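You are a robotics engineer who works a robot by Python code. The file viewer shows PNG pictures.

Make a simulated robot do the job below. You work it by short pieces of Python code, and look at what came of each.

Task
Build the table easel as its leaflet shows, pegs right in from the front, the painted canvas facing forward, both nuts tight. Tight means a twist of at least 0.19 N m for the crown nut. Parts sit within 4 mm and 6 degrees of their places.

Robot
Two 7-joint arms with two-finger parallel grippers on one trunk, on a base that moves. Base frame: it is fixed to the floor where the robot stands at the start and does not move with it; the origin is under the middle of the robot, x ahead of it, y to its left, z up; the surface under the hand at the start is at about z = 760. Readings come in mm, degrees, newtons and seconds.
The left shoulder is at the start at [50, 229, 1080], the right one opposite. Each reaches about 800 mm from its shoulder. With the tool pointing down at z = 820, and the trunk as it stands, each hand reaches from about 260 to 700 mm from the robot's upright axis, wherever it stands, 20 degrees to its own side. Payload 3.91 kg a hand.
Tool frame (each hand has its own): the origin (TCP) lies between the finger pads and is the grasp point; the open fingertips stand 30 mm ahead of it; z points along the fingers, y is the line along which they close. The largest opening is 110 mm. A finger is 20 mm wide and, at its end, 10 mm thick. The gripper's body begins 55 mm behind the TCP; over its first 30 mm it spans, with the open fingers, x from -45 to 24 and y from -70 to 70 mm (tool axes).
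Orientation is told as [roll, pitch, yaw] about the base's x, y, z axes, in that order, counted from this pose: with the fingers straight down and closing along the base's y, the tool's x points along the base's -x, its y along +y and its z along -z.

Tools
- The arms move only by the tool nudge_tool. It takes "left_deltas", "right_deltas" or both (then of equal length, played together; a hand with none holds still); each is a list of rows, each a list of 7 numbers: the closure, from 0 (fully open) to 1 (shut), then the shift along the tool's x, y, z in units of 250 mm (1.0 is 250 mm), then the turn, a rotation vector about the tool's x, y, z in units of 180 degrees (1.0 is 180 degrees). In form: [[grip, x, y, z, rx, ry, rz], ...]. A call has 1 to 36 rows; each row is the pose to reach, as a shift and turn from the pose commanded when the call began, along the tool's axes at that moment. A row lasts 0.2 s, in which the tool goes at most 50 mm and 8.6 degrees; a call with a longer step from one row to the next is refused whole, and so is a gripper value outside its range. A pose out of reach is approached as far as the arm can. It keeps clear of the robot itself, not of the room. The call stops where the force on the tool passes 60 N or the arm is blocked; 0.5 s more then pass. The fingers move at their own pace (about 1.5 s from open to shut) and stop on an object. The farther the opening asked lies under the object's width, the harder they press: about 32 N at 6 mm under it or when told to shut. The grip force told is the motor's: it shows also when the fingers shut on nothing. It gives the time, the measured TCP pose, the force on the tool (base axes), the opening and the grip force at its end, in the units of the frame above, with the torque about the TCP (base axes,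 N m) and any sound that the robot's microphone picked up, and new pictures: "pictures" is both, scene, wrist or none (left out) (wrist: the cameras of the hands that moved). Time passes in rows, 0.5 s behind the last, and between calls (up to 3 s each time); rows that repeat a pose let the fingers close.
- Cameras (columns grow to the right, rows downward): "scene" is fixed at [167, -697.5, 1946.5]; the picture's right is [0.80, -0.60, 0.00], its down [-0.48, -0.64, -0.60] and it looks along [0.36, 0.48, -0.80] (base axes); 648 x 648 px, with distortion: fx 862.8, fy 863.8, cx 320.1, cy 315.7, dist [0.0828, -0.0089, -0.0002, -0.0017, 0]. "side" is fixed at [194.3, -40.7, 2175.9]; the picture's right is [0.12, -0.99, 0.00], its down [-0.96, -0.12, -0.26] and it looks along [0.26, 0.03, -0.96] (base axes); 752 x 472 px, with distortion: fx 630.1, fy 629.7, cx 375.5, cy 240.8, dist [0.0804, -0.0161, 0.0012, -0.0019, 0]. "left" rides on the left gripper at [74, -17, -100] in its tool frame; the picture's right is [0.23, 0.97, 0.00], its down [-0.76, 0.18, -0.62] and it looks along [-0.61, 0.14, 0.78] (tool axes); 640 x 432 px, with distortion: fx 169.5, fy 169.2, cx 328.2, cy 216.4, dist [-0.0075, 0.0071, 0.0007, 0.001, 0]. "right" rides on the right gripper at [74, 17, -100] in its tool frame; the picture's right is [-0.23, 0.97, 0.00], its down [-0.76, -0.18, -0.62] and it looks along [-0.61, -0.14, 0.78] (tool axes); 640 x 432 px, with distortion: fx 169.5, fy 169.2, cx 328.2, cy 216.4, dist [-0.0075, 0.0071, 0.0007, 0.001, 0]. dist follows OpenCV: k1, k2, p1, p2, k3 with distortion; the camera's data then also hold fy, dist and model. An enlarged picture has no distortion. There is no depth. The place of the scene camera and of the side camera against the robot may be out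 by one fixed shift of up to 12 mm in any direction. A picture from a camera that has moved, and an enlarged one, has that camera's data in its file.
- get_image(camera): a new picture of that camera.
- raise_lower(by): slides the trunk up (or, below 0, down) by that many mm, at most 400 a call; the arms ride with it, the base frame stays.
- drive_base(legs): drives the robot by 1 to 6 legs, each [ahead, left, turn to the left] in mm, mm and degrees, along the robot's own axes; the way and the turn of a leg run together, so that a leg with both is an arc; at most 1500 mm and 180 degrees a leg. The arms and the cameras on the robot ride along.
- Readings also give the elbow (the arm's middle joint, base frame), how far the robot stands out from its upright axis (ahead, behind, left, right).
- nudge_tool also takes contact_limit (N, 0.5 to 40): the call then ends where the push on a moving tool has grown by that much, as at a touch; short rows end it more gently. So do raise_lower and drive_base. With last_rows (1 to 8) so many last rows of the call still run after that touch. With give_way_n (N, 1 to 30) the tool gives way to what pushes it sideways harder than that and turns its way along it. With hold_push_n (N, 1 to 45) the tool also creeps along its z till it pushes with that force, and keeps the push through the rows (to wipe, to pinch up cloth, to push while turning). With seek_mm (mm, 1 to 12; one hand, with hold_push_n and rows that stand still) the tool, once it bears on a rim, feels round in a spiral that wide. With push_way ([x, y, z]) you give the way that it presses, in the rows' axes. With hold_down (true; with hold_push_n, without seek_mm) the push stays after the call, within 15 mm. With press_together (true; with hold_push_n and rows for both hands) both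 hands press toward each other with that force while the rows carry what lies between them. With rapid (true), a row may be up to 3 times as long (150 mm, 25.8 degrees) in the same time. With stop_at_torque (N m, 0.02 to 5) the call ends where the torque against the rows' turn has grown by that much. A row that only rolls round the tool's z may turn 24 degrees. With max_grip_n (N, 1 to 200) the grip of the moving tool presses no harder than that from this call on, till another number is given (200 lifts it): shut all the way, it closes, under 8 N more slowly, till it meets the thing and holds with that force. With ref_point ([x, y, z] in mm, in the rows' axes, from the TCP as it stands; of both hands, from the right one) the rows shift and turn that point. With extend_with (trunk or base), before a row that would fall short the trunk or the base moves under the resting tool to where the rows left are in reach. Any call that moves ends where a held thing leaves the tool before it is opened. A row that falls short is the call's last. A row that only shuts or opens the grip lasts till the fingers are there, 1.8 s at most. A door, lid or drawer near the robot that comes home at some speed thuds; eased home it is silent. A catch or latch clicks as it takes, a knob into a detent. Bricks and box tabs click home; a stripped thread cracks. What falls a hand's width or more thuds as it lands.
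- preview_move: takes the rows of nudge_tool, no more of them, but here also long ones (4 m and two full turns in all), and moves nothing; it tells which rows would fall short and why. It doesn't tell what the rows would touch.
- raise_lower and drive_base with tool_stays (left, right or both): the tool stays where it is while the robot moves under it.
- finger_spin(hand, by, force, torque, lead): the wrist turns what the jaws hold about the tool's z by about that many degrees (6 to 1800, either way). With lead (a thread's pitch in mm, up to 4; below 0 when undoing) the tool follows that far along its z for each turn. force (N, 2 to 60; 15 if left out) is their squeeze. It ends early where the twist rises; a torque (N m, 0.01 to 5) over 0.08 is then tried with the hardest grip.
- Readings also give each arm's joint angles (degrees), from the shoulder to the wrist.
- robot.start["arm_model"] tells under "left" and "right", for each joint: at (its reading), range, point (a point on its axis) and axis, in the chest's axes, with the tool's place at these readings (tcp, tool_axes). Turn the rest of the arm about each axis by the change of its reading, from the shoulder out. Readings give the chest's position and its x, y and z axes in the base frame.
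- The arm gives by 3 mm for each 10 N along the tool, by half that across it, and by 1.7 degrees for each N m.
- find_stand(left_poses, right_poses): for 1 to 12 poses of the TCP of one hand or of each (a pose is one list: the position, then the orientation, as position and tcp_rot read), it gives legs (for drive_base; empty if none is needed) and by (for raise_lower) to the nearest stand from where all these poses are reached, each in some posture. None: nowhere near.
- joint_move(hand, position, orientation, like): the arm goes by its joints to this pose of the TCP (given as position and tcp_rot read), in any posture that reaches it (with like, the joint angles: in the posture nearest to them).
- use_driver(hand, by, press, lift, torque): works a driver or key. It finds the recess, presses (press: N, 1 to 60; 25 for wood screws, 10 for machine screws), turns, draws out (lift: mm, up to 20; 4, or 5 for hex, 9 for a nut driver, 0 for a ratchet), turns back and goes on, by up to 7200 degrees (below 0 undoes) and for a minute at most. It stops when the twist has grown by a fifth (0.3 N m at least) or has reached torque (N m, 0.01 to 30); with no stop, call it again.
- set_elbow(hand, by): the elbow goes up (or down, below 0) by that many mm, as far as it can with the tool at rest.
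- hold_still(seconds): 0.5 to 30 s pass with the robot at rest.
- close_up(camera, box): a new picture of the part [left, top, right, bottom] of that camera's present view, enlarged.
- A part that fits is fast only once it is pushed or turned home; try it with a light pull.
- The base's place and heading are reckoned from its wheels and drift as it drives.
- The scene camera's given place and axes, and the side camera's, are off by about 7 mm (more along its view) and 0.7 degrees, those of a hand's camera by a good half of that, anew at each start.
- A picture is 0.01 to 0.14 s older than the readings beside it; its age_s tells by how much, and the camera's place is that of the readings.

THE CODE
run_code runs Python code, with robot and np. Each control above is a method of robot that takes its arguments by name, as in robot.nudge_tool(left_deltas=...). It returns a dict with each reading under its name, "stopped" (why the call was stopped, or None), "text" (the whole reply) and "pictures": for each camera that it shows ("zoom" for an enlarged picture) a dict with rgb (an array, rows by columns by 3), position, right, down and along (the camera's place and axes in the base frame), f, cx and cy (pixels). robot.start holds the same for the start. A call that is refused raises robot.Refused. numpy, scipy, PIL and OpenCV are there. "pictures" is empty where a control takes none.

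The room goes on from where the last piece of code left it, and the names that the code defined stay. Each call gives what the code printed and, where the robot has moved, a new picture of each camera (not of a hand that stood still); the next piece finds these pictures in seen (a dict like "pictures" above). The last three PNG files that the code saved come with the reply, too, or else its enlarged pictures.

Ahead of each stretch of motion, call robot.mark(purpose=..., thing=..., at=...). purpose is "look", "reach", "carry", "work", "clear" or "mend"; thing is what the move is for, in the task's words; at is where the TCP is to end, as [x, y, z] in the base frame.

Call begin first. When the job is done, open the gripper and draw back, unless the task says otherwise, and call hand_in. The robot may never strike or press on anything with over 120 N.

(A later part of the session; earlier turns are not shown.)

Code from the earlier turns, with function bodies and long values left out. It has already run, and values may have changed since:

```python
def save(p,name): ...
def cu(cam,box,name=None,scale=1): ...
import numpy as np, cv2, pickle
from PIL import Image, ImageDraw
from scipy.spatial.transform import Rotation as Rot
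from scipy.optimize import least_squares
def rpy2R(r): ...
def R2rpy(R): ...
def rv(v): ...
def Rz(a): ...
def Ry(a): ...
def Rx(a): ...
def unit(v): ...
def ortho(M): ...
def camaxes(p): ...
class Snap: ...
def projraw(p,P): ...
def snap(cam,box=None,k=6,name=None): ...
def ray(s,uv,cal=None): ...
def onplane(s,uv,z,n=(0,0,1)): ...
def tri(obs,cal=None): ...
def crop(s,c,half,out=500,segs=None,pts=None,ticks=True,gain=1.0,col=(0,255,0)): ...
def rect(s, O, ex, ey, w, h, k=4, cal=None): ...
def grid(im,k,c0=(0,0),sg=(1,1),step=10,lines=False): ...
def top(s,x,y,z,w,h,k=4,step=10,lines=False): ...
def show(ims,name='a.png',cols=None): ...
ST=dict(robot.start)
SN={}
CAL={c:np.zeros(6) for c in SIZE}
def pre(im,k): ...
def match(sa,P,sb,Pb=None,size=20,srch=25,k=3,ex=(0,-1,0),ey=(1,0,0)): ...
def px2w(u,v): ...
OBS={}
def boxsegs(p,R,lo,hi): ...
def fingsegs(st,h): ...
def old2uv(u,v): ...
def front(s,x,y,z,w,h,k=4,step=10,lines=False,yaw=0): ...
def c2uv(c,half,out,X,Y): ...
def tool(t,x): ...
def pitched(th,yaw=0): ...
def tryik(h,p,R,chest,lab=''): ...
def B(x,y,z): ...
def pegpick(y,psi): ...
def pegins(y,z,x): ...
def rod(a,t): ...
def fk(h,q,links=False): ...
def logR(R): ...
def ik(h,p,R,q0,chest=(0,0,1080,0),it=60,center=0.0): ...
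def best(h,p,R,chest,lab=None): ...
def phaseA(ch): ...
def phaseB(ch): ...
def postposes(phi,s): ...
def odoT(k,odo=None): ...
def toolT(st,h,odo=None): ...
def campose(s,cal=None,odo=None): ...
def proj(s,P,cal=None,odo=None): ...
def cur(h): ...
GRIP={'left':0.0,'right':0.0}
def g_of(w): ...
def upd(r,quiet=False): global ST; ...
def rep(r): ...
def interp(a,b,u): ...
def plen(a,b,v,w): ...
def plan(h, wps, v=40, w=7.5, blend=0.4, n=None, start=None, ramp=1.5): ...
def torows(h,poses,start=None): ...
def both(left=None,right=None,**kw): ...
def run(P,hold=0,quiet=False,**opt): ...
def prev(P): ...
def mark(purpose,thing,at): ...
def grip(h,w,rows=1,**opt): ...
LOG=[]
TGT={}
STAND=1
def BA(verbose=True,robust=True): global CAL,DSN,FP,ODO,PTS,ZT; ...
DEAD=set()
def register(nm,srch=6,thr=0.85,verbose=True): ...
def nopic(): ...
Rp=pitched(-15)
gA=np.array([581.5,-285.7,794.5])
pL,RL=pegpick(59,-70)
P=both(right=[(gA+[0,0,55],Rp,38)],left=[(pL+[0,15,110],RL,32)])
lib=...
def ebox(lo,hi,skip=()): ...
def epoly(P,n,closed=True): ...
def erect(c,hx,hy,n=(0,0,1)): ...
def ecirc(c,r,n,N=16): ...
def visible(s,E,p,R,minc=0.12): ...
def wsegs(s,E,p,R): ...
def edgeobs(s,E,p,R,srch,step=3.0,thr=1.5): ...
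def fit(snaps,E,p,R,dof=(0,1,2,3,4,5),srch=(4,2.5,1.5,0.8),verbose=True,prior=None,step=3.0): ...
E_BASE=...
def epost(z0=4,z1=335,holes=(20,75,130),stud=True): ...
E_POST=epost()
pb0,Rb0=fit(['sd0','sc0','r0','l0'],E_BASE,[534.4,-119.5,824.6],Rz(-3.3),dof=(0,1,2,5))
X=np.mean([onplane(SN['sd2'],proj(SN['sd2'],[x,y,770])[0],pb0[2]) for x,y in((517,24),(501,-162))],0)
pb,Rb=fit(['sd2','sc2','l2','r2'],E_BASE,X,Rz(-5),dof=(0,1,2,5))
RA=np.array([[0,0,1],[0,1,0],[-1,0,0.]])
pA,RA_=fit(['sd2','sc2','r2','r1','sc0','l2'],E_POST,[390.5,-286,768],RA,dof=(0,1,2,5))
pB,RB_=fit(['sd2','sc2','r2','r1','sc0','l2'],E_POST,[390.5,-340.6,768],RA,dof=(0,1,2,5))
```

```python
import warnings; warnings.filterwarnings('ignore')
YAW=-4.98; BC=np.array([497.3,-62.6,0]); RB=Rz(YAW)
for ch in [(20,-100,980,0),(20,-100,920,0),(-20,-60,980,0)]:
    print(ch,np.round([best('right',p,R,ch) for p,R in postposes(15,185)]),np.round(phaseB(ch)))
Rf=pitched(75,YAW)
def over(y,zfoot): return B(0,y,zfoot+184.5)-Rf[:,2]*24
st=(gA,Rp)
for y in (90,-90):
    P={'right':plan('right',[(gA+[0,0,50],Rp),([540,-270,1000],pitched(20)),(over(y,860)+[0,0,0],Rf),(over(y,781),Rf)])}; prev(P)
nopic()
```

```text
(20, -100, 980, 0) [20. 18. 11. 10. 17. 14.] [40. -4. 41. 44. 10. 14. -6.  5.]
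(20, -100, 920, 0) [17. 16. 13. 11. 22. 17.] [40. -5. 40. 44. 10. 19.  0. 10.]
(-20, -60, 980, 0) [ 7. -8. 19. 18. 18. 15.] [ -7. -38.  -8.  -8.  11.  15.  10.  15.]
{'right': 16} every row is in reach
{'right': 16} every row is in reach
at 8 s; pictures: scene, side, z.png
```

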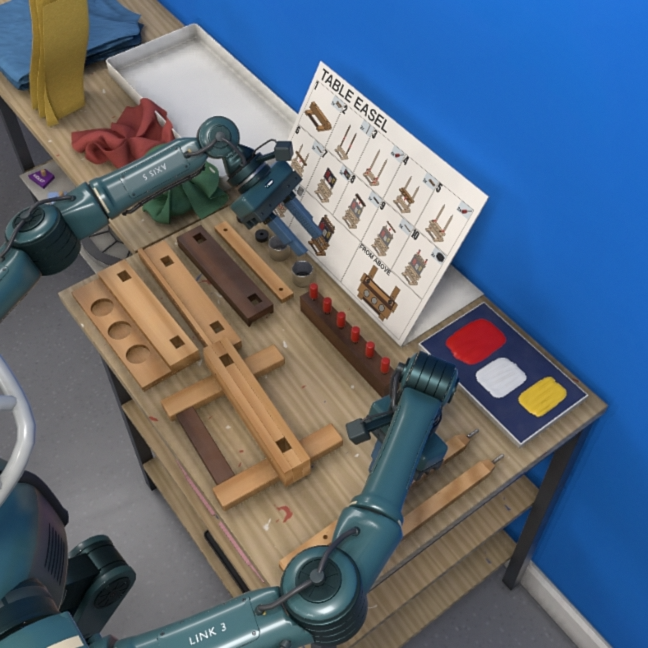

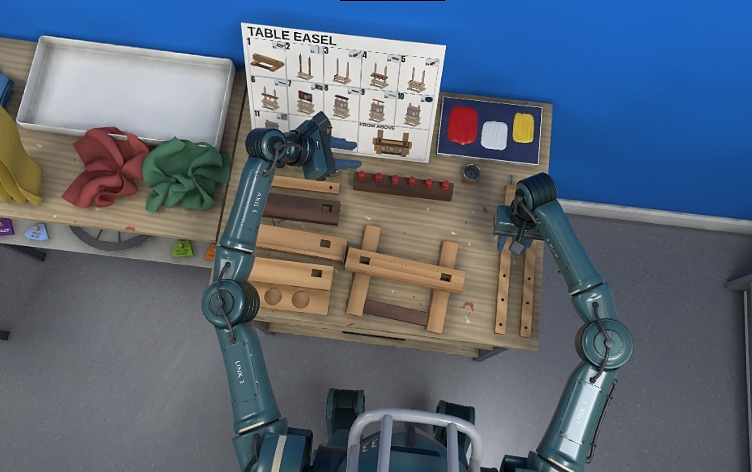

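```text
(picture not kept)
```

```python
lib=r'''
def truepose(s):
    h=s.cam; p,R=toolT(s.st,h); c1,R1=campose(s); c0,R0_=campose(s,CAL)
    D=R1@R0_.T; return c1+D@(p-c0),D@R
def cur(h):
    for s in reversed(list(SN.values())):
        if s.cam==h and (h,s.st['t']) in DSN and s.st.get('stand',0)==STAND and np.allclose(s.st[h+'_position'],ST[h+'_position'],atol=0.05): return truepose(s)
    return toolT(ST,h)
'''
open('lib9.py','w').write(lib); exec(lib)
print(cur('right')[0],toolT(ST,'right')[0])
gA=np.array([582,-285.8,794.3])
mark('reach','post',gA)
r=run(both(right=[(gA,Rp,36)],v=20))
r=grip('right',0)
nopic()
```

```text
[ 580.25 -287.91  848.77] [ 580.81 -288.15  849.1 ]
t 9.1 stopped: None
 l p [695.5  88.7 944.4] rpy [  0.1  50.  110.2] F [-0.3, 0.9, -0.2] T [-0.01, 0.02, -0.01] open 32.2 g 0.0 q [95, 27, -78, 36, -55, 77, -62] el [354, 250, 1008]
 r p [ 584.6 -285.5  793.9] rpy [-0.2 15.2  0. ] F [-0.2, 0.4, -1.0] T [-0.01, -0.03, -0.01] open 36.0 g 0.1 q [93, 20, -98, 52, -75, 100, -149] el [367, -421, 996]
 chest [20.9, -99.5, 979.3] {"right joints allow a turn about the tool's z of": [330.0, -20.0]}
 right rows 5 miss [ 2.6  0.3 -0.4] rot [-0.2  0.2  0.1]
t 9.8 stopped: None
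 l p [695.4  88.7 944.5] rpy [  0.1  50.  110.2] F [0.5, -0.3, 0.1] T [0.02, 0.02, 0.02] open 32.2 g 0.0 q [95, 27, -78, 36, -55, 77, -62] el [354, 250, 1008]
 r p [ 584.6 -285.7  794. ] rpy [ 0.2 14.9  0.1] F [-0.5, -0.4, 0.5] T [-0.03, 0.01, -0.01] open 21.3 g 31.8 q [93, 21, -98, 52, -75, 99, -149] el [368, -422, 995]
 chest [20.9, -99.6, 979.3] {'left_mean force': [0.17, 0.29, 0.14], 'right_mean force': [0.14, 0.05, 0.16], "right joints allow a turn about the tool's z of": [330.0, -20.0]}
at 10 s; pictures: scene, right, side, z.png
```

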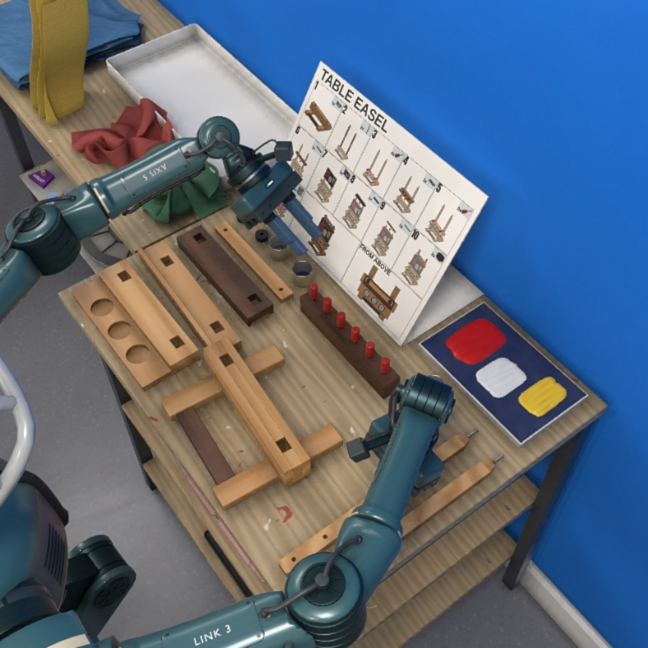

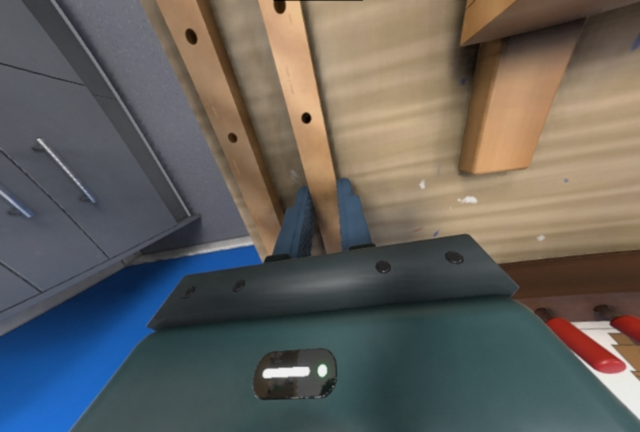

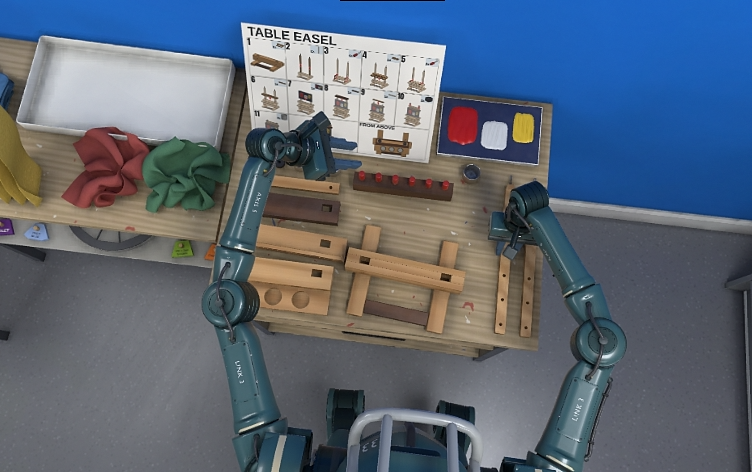

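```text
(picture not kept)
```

```python
lib=r'''
CMD={}
def cmd(h): return CMD.get(h) or cur(h)
def mix(a,b,u): return a[0]+(b[0]-a[0])*u, Rot.from_rotvec(logR(b[1]@a[1].T)*u).as_matrix()@a[1]
def run(P,hold=0,quiet=False,rel=False,**opt):
    # rel: rows counted from the measured pose (small corrections); else from the filtered commanded pose
    a={}; st={}
    for h,p in P.items():
        st[h]=cur(h) if rel else cmd(h); a[h+'_deltas']=torows(h,p+[p[-1]]*hold,st[h])
    c0={h:cmd(h) for h in P}
    r=robot.nudge_tool(**a,**opt); upd(r,quiet)
    for h,p in P.items():
        GRIP[h]=p[-1][2]; TGT[h]=p[-1]; c=cur(h)
        D=c0[h][1]@st[h][1].T; e=(c0[h][0]+D@(p[-1][0]-st[h][0]),D@p[-1][1])
        if r['stopped'] or any(k in opt for k in('hold_push_n','give_way_n')) or np.linalg.norm(e[0]-c[0])>6: CMD[h]=c
        else: CMD[h]=mix(e,c,0.35)
        if not quiet: print(f' {h} rows {len(p)} miss {(c[0]-p[-1][0]).round(1)} rot {np.degrees(logR(c[1]@p[-1][1].T)).round(1)}')
    return r
def inhand(h,p,R):
    tp,tR=cur(h); return tR.T@(p-tp),tR.T@R
def held(h,H,T=None):
    tp,tR=cur(h) if T is None else T[:2]; return tp+tR@H[0],tR@H[1]
def toolfor(H,p,R):
    tR=R@H[1].T; return np.array(p,float)-tR@H[0],tR
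def boxfor(cam,pts,m=8):
    p=(seen[cam] if cam in('left','right') and False else robot.get_image(camera=cam)['pictures'][cam])
    s=Snap(); s.cam=cam; s.p0=np.array(p['position'],float); s.R0=camaxes(p); s.f=p['f']; s.cx=p['cx']; s.cy=p['cy']; s.st=ST
    uv=proj(s,pts,CAL); return [uv[:,0].min()-m,uv[:,1].min()-m,uv[:,0].max()+m,uv[:,1].max()+m]
def snapat(cam,pts,name,k=6,m=10): return snap(cam,boxfor(cam,np.array(pts,float),m),k,name)
def forget(*names):
    for n in names:
        if n in SN: SN[n].rgb=SN[n].rgb[:2,:2].copy(); SN[n].bl=None
'''
open('lib10.py','w').write(lib); exec(lib)
snap('right',[150,0,640,260],6,'r3'); 
DEAD|={'fA1','fA2','fA3'}
register('r3'); BA(False); print(DSN[('right',ST['t'])])
snapat('side',[[390,-286,770],[760,-286,770]],'sd3'); snapat('scene',[[390,-286,770],[760,-286,770]],'sc3')
pA,RA_=fit(['r3','sd3','sc3'],E_POST,pA,RA_,prior=[2,2,2,2,2,2])
HP=inhand('right',pA,RA_); print(HP)
p0,R0_=cur('right')
pe,Re=toolfor(HP,B(0,90,824.6+12),RB)
P={'right':plan('right',[(p0+[0,0,60],R0_),([535,-230,1010],pitched(30)),(pe+[0,-25,22],Re),(pe,Re)])}
print(np.array([np.r_[held('right',HP,T)[0],T[0]] for T in P['right']]).round(0))
mark('carry','post',pe)
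r=run(P)
nopic()
```

```text
r3 5 {'t5': [0.8, 1.7], 't8': [0.5, 1.3], 't15': [0.5, 1.6], 'fpostB_h3': [0.5, 0.9], 'fB2': [0.5, 0.9]}
[-0.63 -0.18  0.08  0.02 -0.06 -0.  ]
fit p [ 391.18 -285.36  767.9 ] eul [-87.15  89.12 -87.11] {'r3': (136, 0.12), 'sd3': (312, 0.1), 'sc3': (225, 0.07)}
(array([179.74,   1.32,  74.81]), array([[-0.26, -0.  , -0.97],
       [-0.02,  1.  , -0.  ],
       [ 0.97,  0.02, -0.26]]))
[[ 391. -285.  781.  584. -287.  807.]
 [ 391. -285.  815.  584. -286.  842.]
 [ 388. -277.  829.  577. -279.  876.]
 [ 388. -268.  831.  569. -269.  901.]
 [ 390. -259.  833.  561. -260.  927.]
 [ 396. -249.  838.  553. -251.  952.]
 [ 403. -236.  842.  545. -238.  975.]
 [ 413. -217.  844.  537. -218.  994.]
 [ 425. -192.  844.  528. -193. 1009.]
 [ 438. -161.  844.  519. -163. 1021.]
 [ 452. -125.  843.  510. -126. 1029.]
 [ 467.  -87.  844.  501.  -89. 1035.]
 [ 483.  -50.  847.  492.  -51. 1042.]
 [ 498.  -14.  855.  483.  -14. 1049.]
 [ 505.   17.  845.  479.   18. 1038.]
 [ 505.   27.  837.  479.   28. 1030.]]
t 13.4 stopped: None
 l p [695.4  88.4 944.6] rpy [  0.1  50.  110.2] F [0.9, 0.2, -0.2] T [0.0, 0.01, 0.0] open 32.2 g 0.1 q [95, 27, -78, 36, -55, 77, -62] el [354, 250, 1008]
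 r p [ 479.2   31.2 1029.4] rpy [ -1.2 -74.9  -2.9] F [-0.2, -0.2, -1.6] T [0.01, 0.03, -0.02] open 21.3 g 32.3 q [127, -12, -100, 93, -125, 94, -71] el [308, -244, 1157]
 chest [18.9, -100.3, 979.3] {"right joints allow a turn about the tool's z of": [270.0, -110.0]}
 right rows 16 miss [-0.   3.6 -0.2] rot [-0.3  0.1 -0.1]
at 13 s; pictures: scene, right, side, z.png
```

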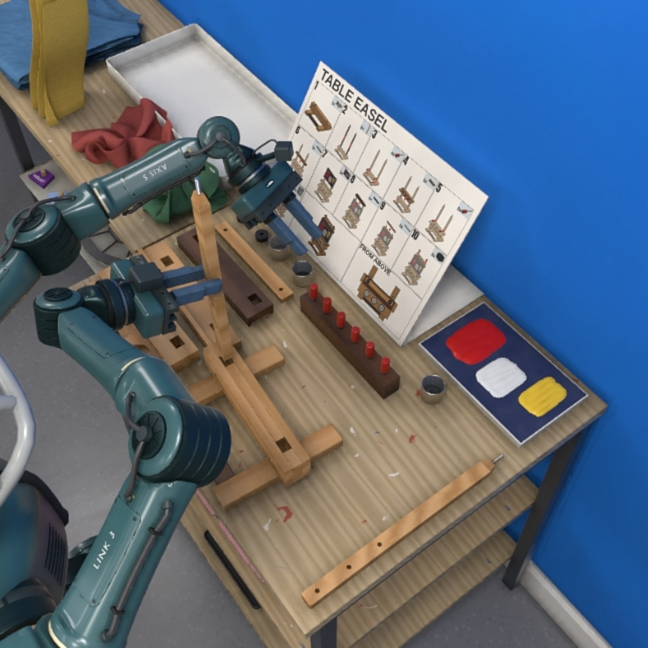

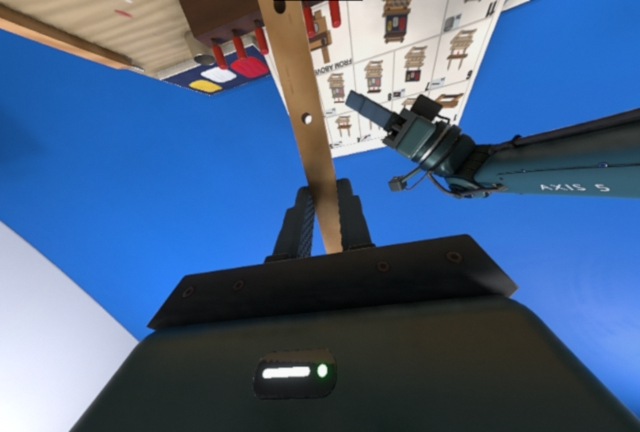

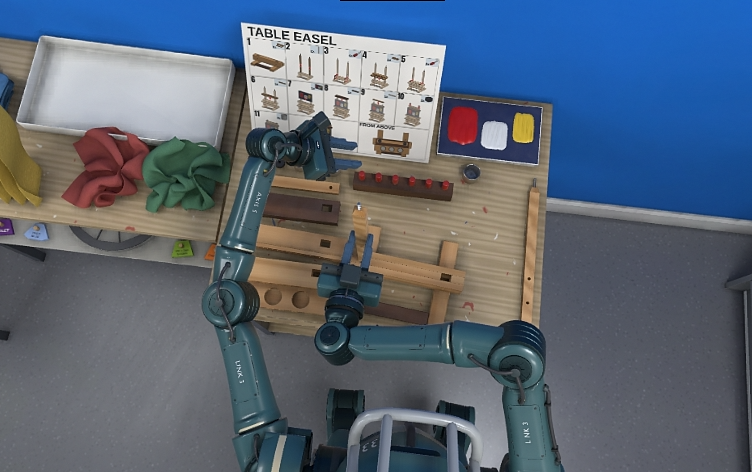

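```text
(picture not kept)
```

```python
def lookpost(tag,y,extra=('left',)):
    pts=[B(-30,130,780),B(30,-130,825),B(-30,-130,780),B(30,130,825),B(0,y,1215)]
    N=[]
    for c,k in(('scene','sc'),('side','sd')): snapat(c,pts,k+tag); N.append(k+tag)
    for c in extra: snap(c,[300,60,640,300] if c=='left' else [200,0,450,250],6,c[0]+tag); N.append(c[0]+tag)
    return N
N=lookpost('4',90,('left','right'))
register('l4'); BA(False)
pb,Rb=fit(['sd4','sc4','l4'],E_BASE,pb,Rb,dof=(0,1,5))
pp,Rpp=held('right',HP); print('pred',pp,Rot.from_matrix(Rpp).as_euler('xyz',degrees=True))
fit(['r4'],E_POST,pp,Rpp,prior=[3,3,3,1,1,1])
pp,Rpp=fit(['sd4','sc4','l4'],E_POST,pp,Rpp,prior=[3,3,3,1,1,1])
print('foot in base frame',Rb.T@(pp-pb),'rot',np.degrees(logR(Rb.T@Rpp)))
show([crop(SN[s],pp+[0,0,20],60,450,wsegs(SN[s],E_BASE,pb,Rb)+wsegs(SN[s],E_POST,pp,Rpp),gain=1.3) for s in('sd4','sc4','l4')],'a.png')
```

```text
l4 13 {'t5': [-1.2, 0.8], 't6': [-1.1, 0.7], 't7': [-1.0, 0.6], 't8': [-1.2, 0.6], 't9': [-1.4, 0.7], 't10': [-1.4, 0.7], 't11': [-1.0, 0.7], 't15': [-1.2, 0.7], 't17': [-1.2, 0.7], 'fpostB_h3': [-1.3, 0.2], 'fcanv_wh': [-1.0, 0.8], 'fB1': [-1.5, 0.1], 'fB2': [-1.4, 0.2]}
fit p [497.13 -62.3  825.05] eul [ 0.    0.   -4.96] {'sd4': (228, 0.19), 'sc4': (301, 0.16), 'l4': (239, 0.18)}
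pred [504.74  29.55 836.38] [-0.31  0.12 -5.07]
fit p [500.8   30.33 838.52] eul [-0.36  0.14 -0.26] {'r4': (114, 0.03)}
fit p [505.77  28.45 836.8 ] eul [-0.25  0.27 -3.88] {'sd4': (215, 0.29), 'sc4': (361, 0.17), 'l4': (190, 0.11)}
foot in base frame [ 0.77 91.16 11.75] rot [-0.25  0.27  1.07]
at 13 s; pictures: a.png
```

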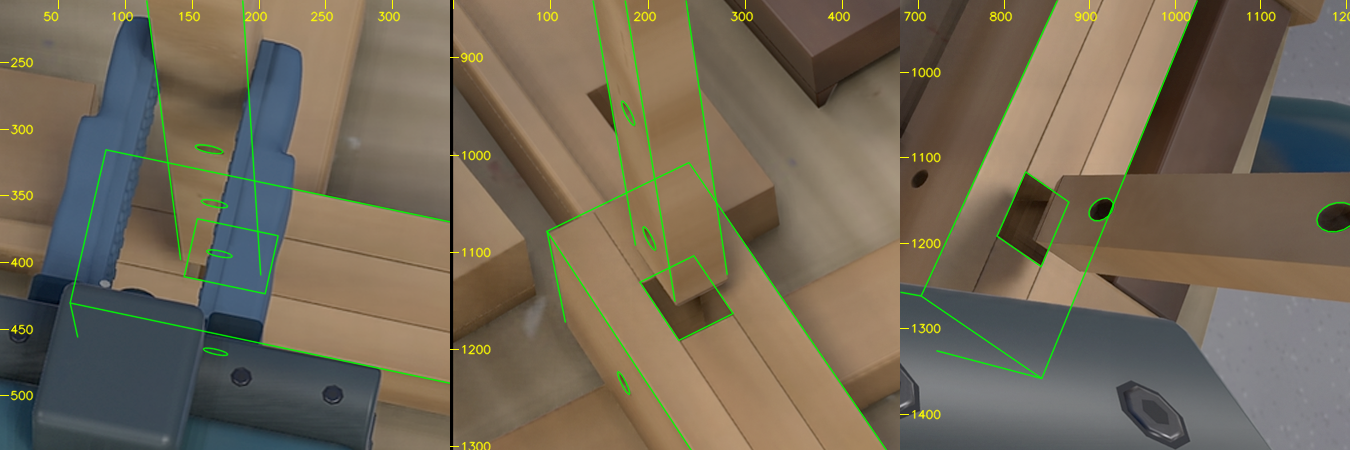

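```python
HP=inhand('right',pp,Rpp); print(HP)
def Bp(x,y,z): return pb+Rb@np.array([x,y,z],float)
a=toolfor(HP,Bp(0,90,5),Rb); b=toolfor(HP,Bp(0,90,-47),Rb)
mark('carry','post',b[0])
r=run({'right':plan('right',[(a[0],a[1],None,6),(b[0],b[1],None,6)],blend=0.1,ramp=0.5)},rel=True,contact_limit=7)
f=held('right',HP); print('foot',Rb.T@(f[0]-pb))
nopic()
```

```text
(array([179.05,   0.29,  75.77]), array([[-0.26, -0.  , -0.97],
       [ 0.  ,  1.  , -0.  ],
       [ 0.97, -0.  , -0.26]]))
t 16.7 stopped: stopped in row 11 (right hand): the force on the tool changed by as much as was asked; the commanded pose now lies on the row's line, as far along as the tool got
 l p [695.4  88.3 944.4] rpy [  0.2  50.  110.2] F [-0.3, 0.4, 0.2] T [0.02, -0.04, -0.05] open 32.2 g 0.1 q [95, 27, -78, 36, -55, 77, -62] el [354, 250, 1008]
 r p [477.6  28.5 974. ] rpy [  0.1 -75.7  -5. ] F [0.9, 0.6, 0.0] T [0.03, -0.07, 0.01] open 21.3 g 31.9 q [123, -15, -106, 96, -129, 96, -63] el [319, -233, 1137]
 chest [18.9, -100.3, 979.3] {"right joints allow a turn about the tool's z of": [260.0, -70.0], 'stopped in row 11 (right hand)': "the force on the tool changed by as much as was asked; the commanded pose now lies on the row's line, as far along as the tool got"}
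 right rows 11 miss [-0.  -1.3  3.5] rot [ 0.  -0.5  0.2]
foot [  1.87  89.16 -43.26]
at 17 s; pictures: scene, right, side, z.png
```

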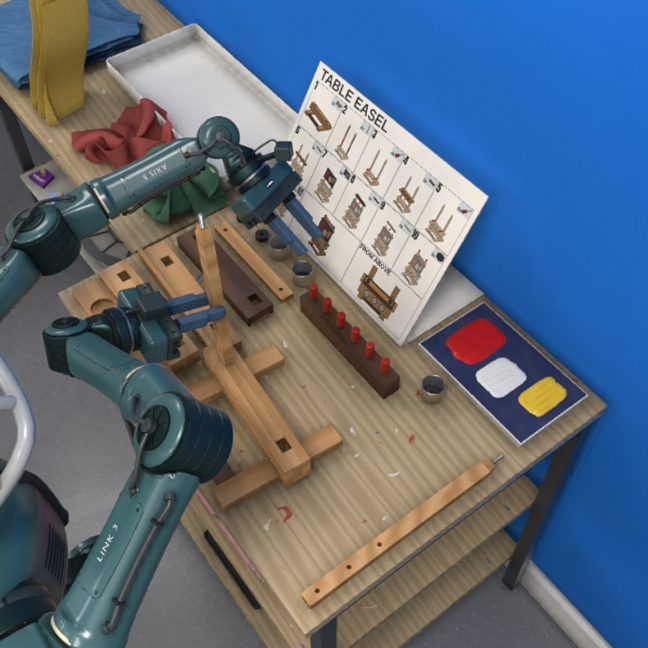

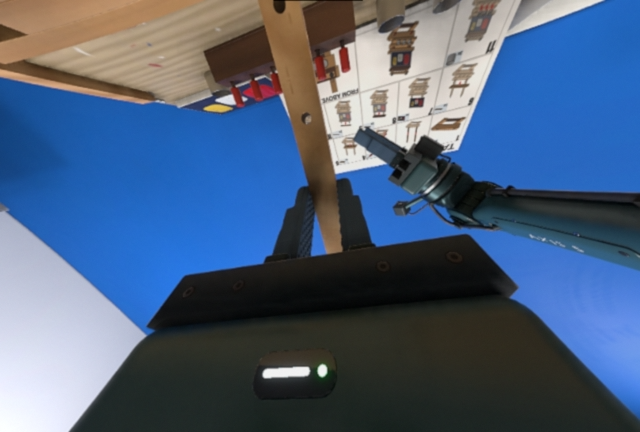

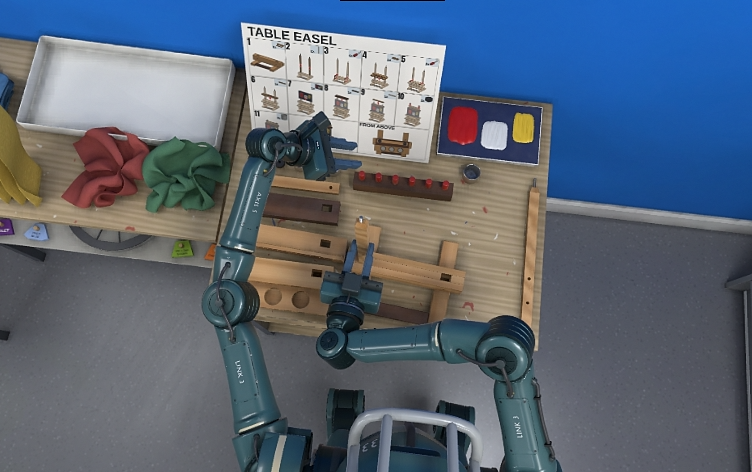

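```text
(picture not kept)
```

```python
N=lookpost('5',90,())
pb,Rb=fit(['sd5','sc5'],E_BASE,pb,Rb,dof=(0,1,5))
pp,Rpp=fit(['sd5','sc5'],E_POST,Bp(0,90,-44),Rb,prior=[2,2,3,1,1,1]); f=Rb.T@(pp-pb); print('foot',f)
assert f[2]<-42.5
p0,R0_=cur('right')
gB=np.array([582,-340.8,794.3])
mark('clear','post',p0-R0_[:,2]*45)
grip('right',42)
mark('reach','post',gB)
r=run({'right':plan('right',[(p0-R0_[:,2]*50,R0_,42),([470,-170,950],pitched(35)),(gB+[0,0,70],Rp,38),(gB+[0,0,18],Rp,38,20)])})
nopic()
```

```text
fit p [497.13 -62.45 825.05] eul [ 0.    0.   -4.99] {'sd5': (250, 0.17), 'sc5': (305, 0.17)}
fit p [505.16  26.77 780.  ] eul [-0.07 -0.31 -5.52] {'sd5': (213, 0.09), 'sc5': (317, 0.09)}
foot [  0.24  89.58 -45.05]
t 17.2 stopped: None
 l p [695.4  88.3 944.7] rpy [  0.1  50.  110.2] F [-1.0, 0.7, 0.2] T [-0.03, 0.01, 0.01] open 32.2 g 0.2 q [95, 27, -78, 36, -55, 77, -62] el [354, 250, 1008]
 r p [477.6  28.5 973.9] rpy [  0.  -75.7  -5. ] F [0.8, -0.9, 0.3] T [0.0, 0.04, 0.01] open 42.2 g 0.1 q [123, -15, -106, 96, -129, 96, -63] el [319, -233, 1137]
 chest [18.8, -100.3, 979.3] {'left_mean force': [-0.25, 0.11, -0.16], 'right_mean force': [0.34, 0.35, 0.38], "right joints allow a turn about the tool's z of": [260.0, -70.0]}
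t 21.4 stopped: None
 l p [695.5  88.3 944.5] rpy [  0.1  50.  110.2] F [0.1, 1.7, -0.5] T [0.0, 0.02, 0.01] open 32.2 g 0.1 q [95, 27, -78, 36, -55, 77, -62] el [354, 250, 1008]
 r p [ 579.3 -340.8  810. ] rpy [ 0.1 15.4 -0.2] F [0.1, -0.1, -0.7] T [-0.02, 0.02, 0.01] open 37.6 g 0.2 q [95, 28, -99, 55, -76, 101, -152] el [354, -454, 1004]
 chest [18.9, -100.3, 979.3] {"right joints allow a turn about the tool's z of": [330.0, -20.0]}
 right rows 17 miss [-2.7  0.  -2.3] rot [ 0.1  0.4 -0.2]
at 21 s; pictures: scene, right, side, z.png
```

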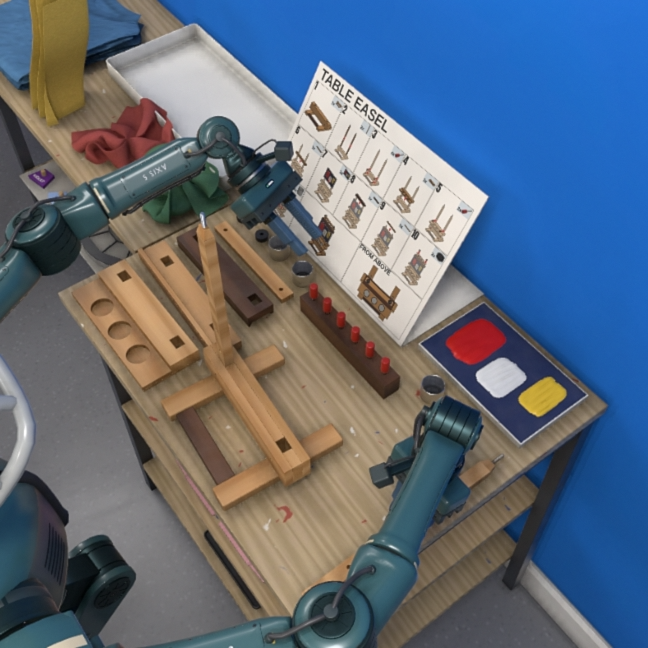

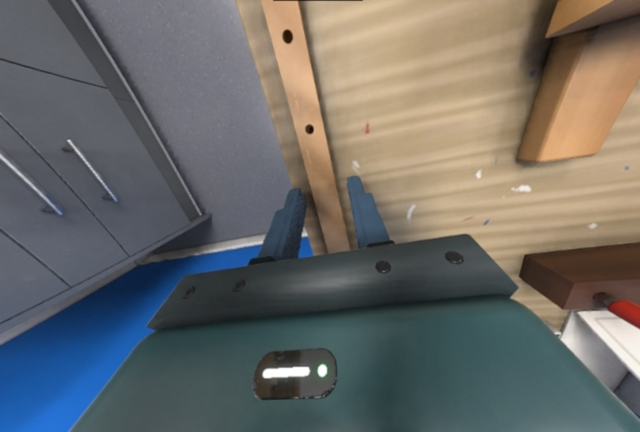

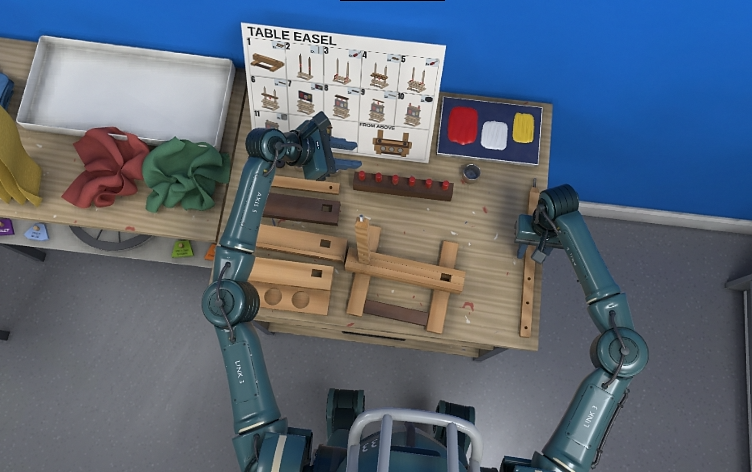

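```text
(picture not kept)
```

```python
mark('reach','post',gB)
r=run({'right':plan('right',[(gB+[-1,0,0],Rp,36)],v=12)},rel=True)
r=grip('right',0)
assert 19<ST['right_opening']<23
DEAD|={'fB1','fB2','fpostB_h3'}
HP=inhand('right',pB,RB_); print(HP)
p0,R0_=cur('right')
pe,Re=toolfor(HP,Bp(0,-90,12),Rb)
P={'right':plan('right',[(p0+[0,0,70],R0_),([520,-290,1010],pitched(35)),(pe+[0,-15,20],Re),(pe,Re)])}
F=np.array([held('right',HP,T)[0] for T in P['right']]); print(F.round(0).tolist())
assert F[3:,2].min()>800
mark('carry','post',pe)
r=run(P)
N=lookpost('6',-90,('left',))
register('l6',verbose=False); BA(False)
pb,Rb=fit(['sd6','sc6','l6'],E_BASE,pb,Rb,dof=(0,1,5))
pp,Rpp=held('right',HP); print('pred',pp,Rot.from_matrix(Rpp).as_euler('xyz',degrees=True))
pp,Rpp=fit(['sd6','sc6','l6'],E_POST,pp,Rpp,prior=[3,3,3,1,1,1])
print('foot in base frame',Rb.T@(pp-pb),'rot',np.degrees(logR(Rb.T@Rpp)))
show([crop(SN[s],pp+[0,0,20],60,400,wsegs(SN[s],E_BASE,pb,Rb)+wsegs(SN[s],E_POST,pp,Rpp),gain=1.3) for s in('sc6','l6')],'a.png')
```

```text
t 22.6 stopped: None
 l p [695.4  88.2 944.6] rpy [  0.1  50.  110.2] F [0.4, 0.3, -0.3] T [0.01, 0.0, -0.01] open 32.2 g 0.0 q [95, 27, -78, 36, -55, 77, -62] el [354, 250, 1008]
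 r p [ 580.5 -342.1  794.8] rpy [-0.2 14.9 -0.3] F [0.1, -0.3, -0.2] T [-0.01, 0.03, 0.01] open 37.0 g 0.0 q [94, 27, -99, 54, -76, 100, -153] el [355, -457, 992]
 chest [18.8, -100.3, 979.3] {"right joints allow a turn about the tool's z of": [330.0, -20.0]}
 right rows 3 miss [-0.5 -1.3  0.5] rot [-0.2 -0.1 -0.2]
t 23.4 stopped: None
 l p [695.4  88.3 944.6] rpy [  0.1  50.  110.2] F [-0.4, 0.0, 0.6] T [-0.04, 0.0, -0.01] open 32.2 g 0.0 q [95, 27, -78, 36, -55, 77, -62] el [354, 250, 1008]
 r p [ 580.5 -342.3  794.9] rpy [-0.2 14.9 -0.3] F [-0.1, 0.3, 0.7] T [0.02, -0.01, -0.01] open 21.0 g 32.0 q [94, 27, -99, 54, -76, 100, -153] el [353, -455, 993]
 chest [18.8, -100.3, 979.3] {'left_mean force': [0.12, 0.12, -0.06], 'right_mean force': [0.07, -0.09, 0.41], "right joints allow a turn about the tool's z of": [330.0, -20.0]}
(array([176.09,   0.79,  74.66]), array([[-0.26,  0.01, -0.97],
       [ 0.  ,  1.  ,  0.  ],
       [ 0.97, -0.  , -0.26]]))
[[391.0, -341.0, 781.0], [391.0, -341.0, 816.0], [388.0, -336.0, 836.0], [386.0, -328.0, 834.0], [387.0, -321.0, 833.0], [391.0, -313.0, 833.0], [397.0, -306.0, 836.0], [406.0, -296.0, 838.0], [416.0, -283.0, 840.0], [427.0, -267.0, 840.0], [440.0, -247.0, 841.0], [453.0, -225.0, 841.0], [466.0, -203.0, 845.0], [480.0, -182.0, 851.0], [489.0, -160.0, 847.0], [489.0, -152.0, 837.0]]
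t 27.0 stopped: None
 l p [696.   87.8 944.5] rpy [  0.   50.  110.2] F [0.3, -0.4, 0.3] T [0.02, 0.0, 0.02] open 32.2 g 0.1 q [95, 27, -78, 36, -55, 77, -62] el [354, 250, 1008]
 r p [ 461.7 -150.9 1026.2] rpy [  1.  -74.8  -6.3] F [-0.2, 0.3, -1.6] T [0.03, 0.02, 0.0] open 21.0 g 32.5 q [124, 21, -98, 128, -132, 101, -71] el [318, -422, 1141]
 chest [19.9, -99.9, 977.5] {"right joints allow a turn about the tool's z of": [260.0, -130.0]}
 right rows 16 miss [-0.7  0.4 -0.2] rot [ 0.   0.3 -0.1]
fit p [497.09 -62.62 825.05] eul [ 0.    0.   -4.95] {'sd6': (228, 0.19), 'sc6': (208, 0.19), 'l6': (226, 0.22)}
pred [ 487.71 -151.71  836.7 ] [ 0.01  0.3  -5.13]
fit p [ 487.89 -151.49  835.41] eul [ 0.05  0.49 -4.46] {'sd6': (210, 0.07), 'sc6': (359, 0.15), 'l6': (181, 0.12)}
foot in base frame [ -1.5  -89.34  10.37] rot [0.05 0.49 0.49]
at 27 s; pictures: scene, right, side, a.png
```

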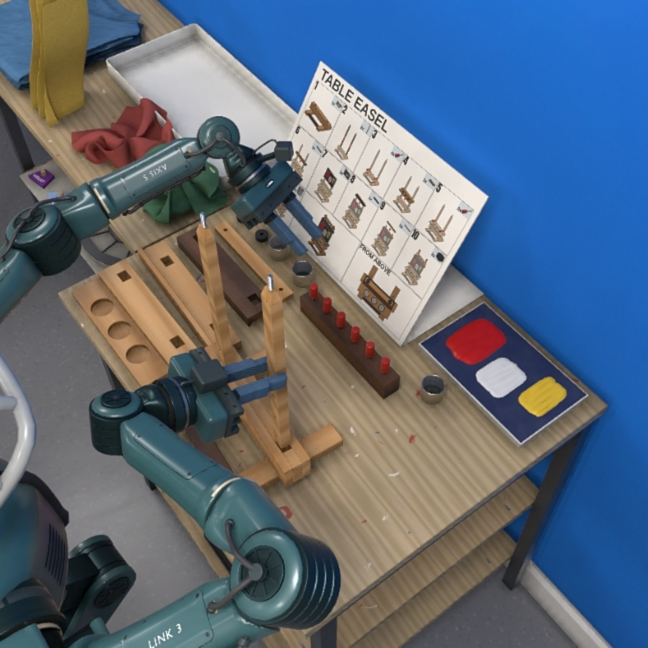

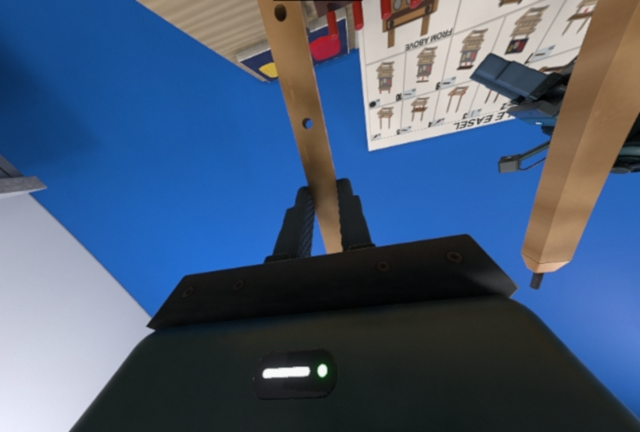

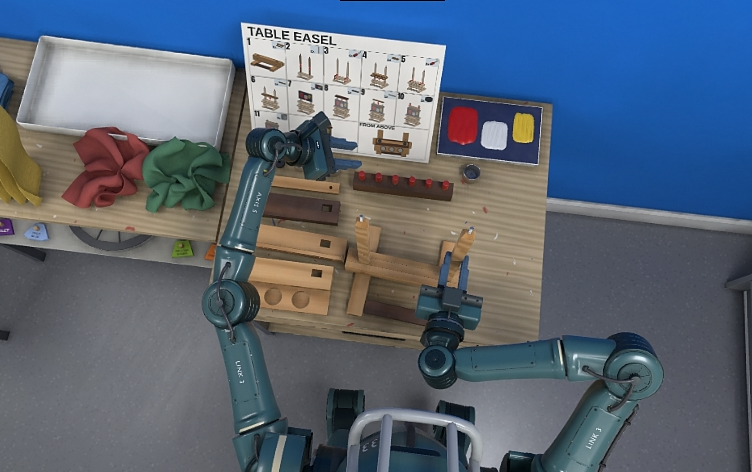

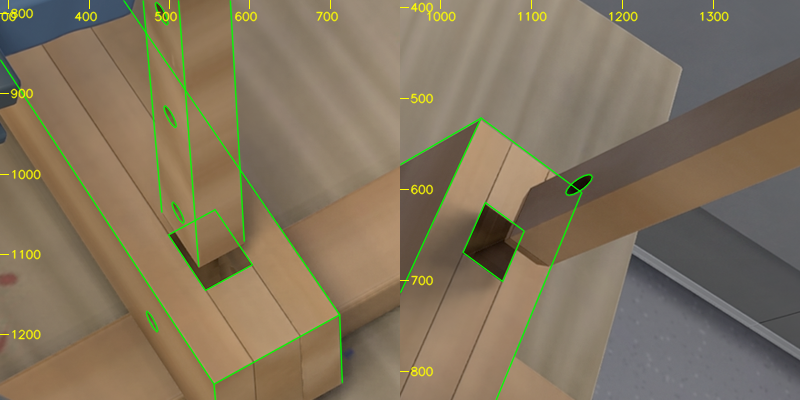

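```python
HP=inhand('right',pp,Rpp)
a=toolfor(HP,Bp(-0.3,-89.8,4),Rb); b=toolfor(HP,Bp(-0.3,-89.8,-48),Rb)
mark('carry','post',b[0])
r=run({'right':plan('right',[(a[0],a[1],None,6),(b[0],b[1],None,6)],blend=0.1,ramp=0.5)},rel=True,contact_limit=7)
f=held('right',HP); print('foot',Rb.T@(f[0]-pb))
N=lookpost('7',-90,('left',))
pb,Rb=fit(['sd7','sc7'],E_BASE,pb,Rb,dof=(0,1,5))
for y in(90,-90):
    pp,Rpp=fit(['sd7','sc7','l7'],E_POST,Bp(0,y,-44),Rb,prior=[2,2,3,1,1,1]); f=Rb.T@(pp-pb); print('foot',f,np.degrees(logR(Rb.T@Rpp)))
nopic()
```

```text
t 29.4 stopped: stopped in row 9 (right hand): the force on the tool changed by as much as was asked; the commanded pose now lies on the row's line, as far along as the tool got
 l p [695.6  88.2 944.7] rpy [  0.1  50.  110.2] F [0.9, -0.1, -0.1] T [-0.03, -0.04, 0.02] open 32.2 g 0.1 q [95, 27, -78, 36, -55, 77, -62] el [354, 250, 1008]
 r p [ 461.1 -150.8  990.1] rpy [  1.4 -75.4  -7.2] F [0.3, -0.6, -1.5] T [-0.06, -0.07, 0.0] open 21.0 g 32.3 q [126, 18, -106, 130, -134, 100, -62] el [318, -409, 1150]
 chest [19.3, -100.6, 979.1] {"right joints allow a turn about the tool's z of": [250.0, -130.0], 'stopped in row 9 (right hand)': "the force on the tool changed by as much as was asked; the commanded pose now lies on the row's line, as far along as the tool got"}
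 right rows 11 miss [-0.2  0.2 22.5] rot [ 0.1 -0.1 -0. ]
foot [ -0.19 -89.16 -25.45]
fit p [496.64 -63.08 825.05] eul [ 0.    0.   -5.16] {'sd7': (247, 0.14), 'sc7': (267, 0.2)}
fit p [504.73  27.17 780.69] eul [ 0.06  0.07 -3.84] {'sd7': (240, 0.2), 'sc7': (278, 0.18), 'l7': (201, 0.16)}
foot [ -0.07  90.61 -44.35] [0.06 0.07 1.32]
fit p [ 488.82 -151.77  779.97] eul [ 0.22 -0.28 -3.87] {'sd7': (182, 0.08), 'sc7': (309, 0.15), 'l7': (167, 0.14)}
foot [  0.19 -89.04 -45.07] [ 0.22 -0.28  1.3 ]
at 29 s; pictures: scene, right, side, z.png
```

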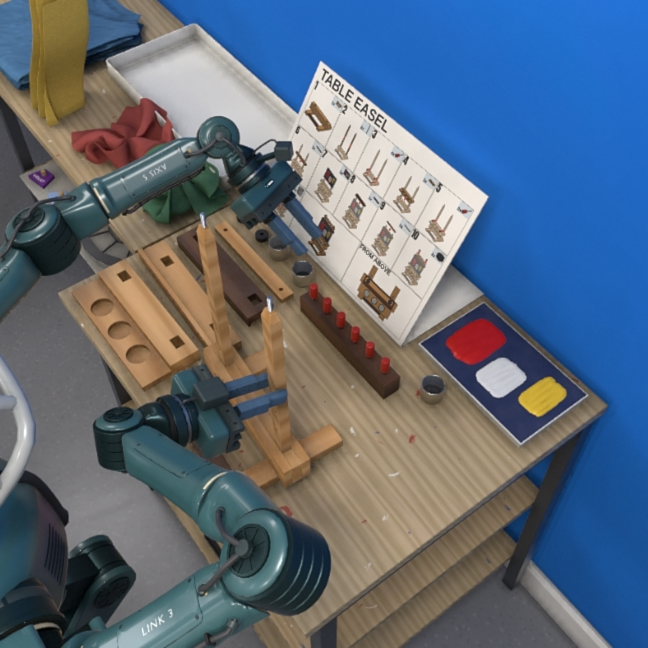

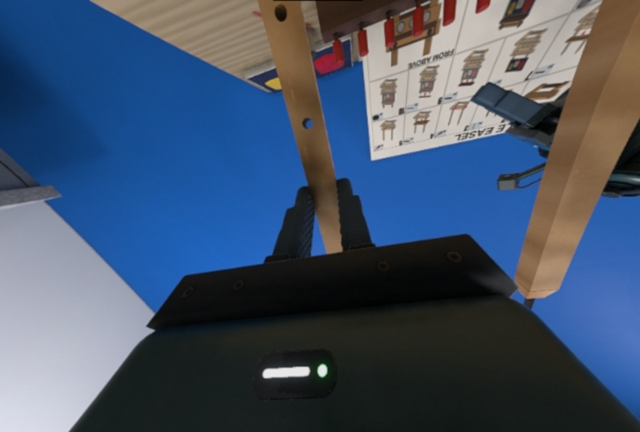

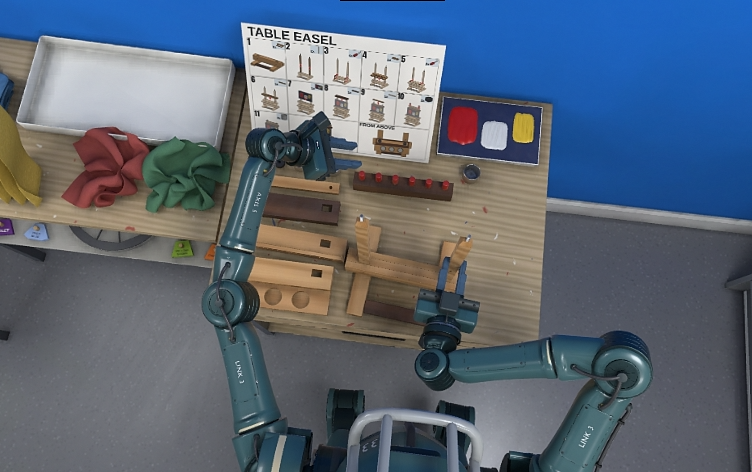

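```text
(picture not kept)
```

```python
pp,Rpp=fit(['sd7','sc7','l7'],E_POST,*held('right',HP),prior=[2,2,3,1,1,1]); print('foot',Rb.T@(pp-pb),np.degrees(logR(Rb.T@Rpp)))
p0,R0_=cur('right')
mark('carry','post',p0-[0,0,19])
r=run({'right':plan('right',[(p0-[0,0,23],R0_,None,4)],ramp=0.5)},rel=True,contact_limit=12)
f=held('right',HP); print('foot',Rb.T@(f[0]-pb))
N=lookpost('8',-90,('left',))
pb,Rb=fit(['sd8','sc8'],E_BASE,pb,Rb,dof=(0,1,5))
PO={}
for y in(90,-90):
    PO[y]=fit(['sd8','sc8','l8'],E_POST,Bp(0,y,-44) if y>0 else f[0],Rb,prior=[2,2,3,1,1,1]); print('foot',Rb.T@(PO[y][0]-pb),np.degrees(logR(Rb.T@PO[y][1])))
show([crop(SN['sc8'],PO[y][0]+[0,0,90],70,450,wsegs(SN['sc8'],E_BASE,pb,Rb)+wsegs(SN['sc8'],E_POST,*PO[y]),gain=1.3) for y in PO],'a.png')
```

```text
fit p [ 488.7  -151.87  800.73] eul [ 0.21 -0.28 -3.81] {'sd7': (212, 0.07), 'sc7': (345, 0.15), 'l7': (205, 0.16)}
foot [  0.08 -89.15 -24.31] [ 0.21 -0.28  1.36]
t 31.2 stopped: None
 l p [695.3  88.4 944.3] rpy [  0.1  50.  110.2] F [0.6, 0.2, 0.6] T [0.01, 0.04, 0.0] open 32.2 g 0.1 q [95, 27, -78, 36, -55, 77, -62] el [354, 250, 1008]
 r p [ 462.1 -152.6  970.6] rpy [  1.7 -75.6  -7.4] F [0.8, 0.4, 4.9] T [-0.03, -0.02, 0.02] open 21.0 g 32.1 q [127, 16, -111, 131, -135, 98, -57] el [316, -395, 1155]
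 chest [19.1, -100.5, 979.2] {"right joints allow a turn about the tool's z of": [250.0, -140.0]}
 right rows 7 miss [ 1.  -1.8  3.5] rot [ 0.  -0.2  0.1]
foot [  2.38 -90.1  -44.84]
fit p [496.64 -63.09 825.05] eul [ 0.    0.   -5.16] {'sd8': (245, 0.13), 'sc8': (258, 0.19)}
fit p [504.75  27.25 780.63] eul [ 0.09  0.05 -3.68] {'sd8': (245, 0.19), 'sc8': (277, 0.17), 'l8': (204, 0.17)}
foot [ -0.04  90.7  -44.42] [0.09 0.05 1.48]
fit p [ 488.74 -151.79  780.46] eul [ 0.33 -0.31 -3.44] {'sd8': (202, 0.08), 'sc8': (311, 0.12), 'l8': (189, 0.16)}
foot [  0.12 -89.05 -44.58] [ 0.34 -0.31  1.72]
at 31 s; pictures: scene, right, side, a.png
```

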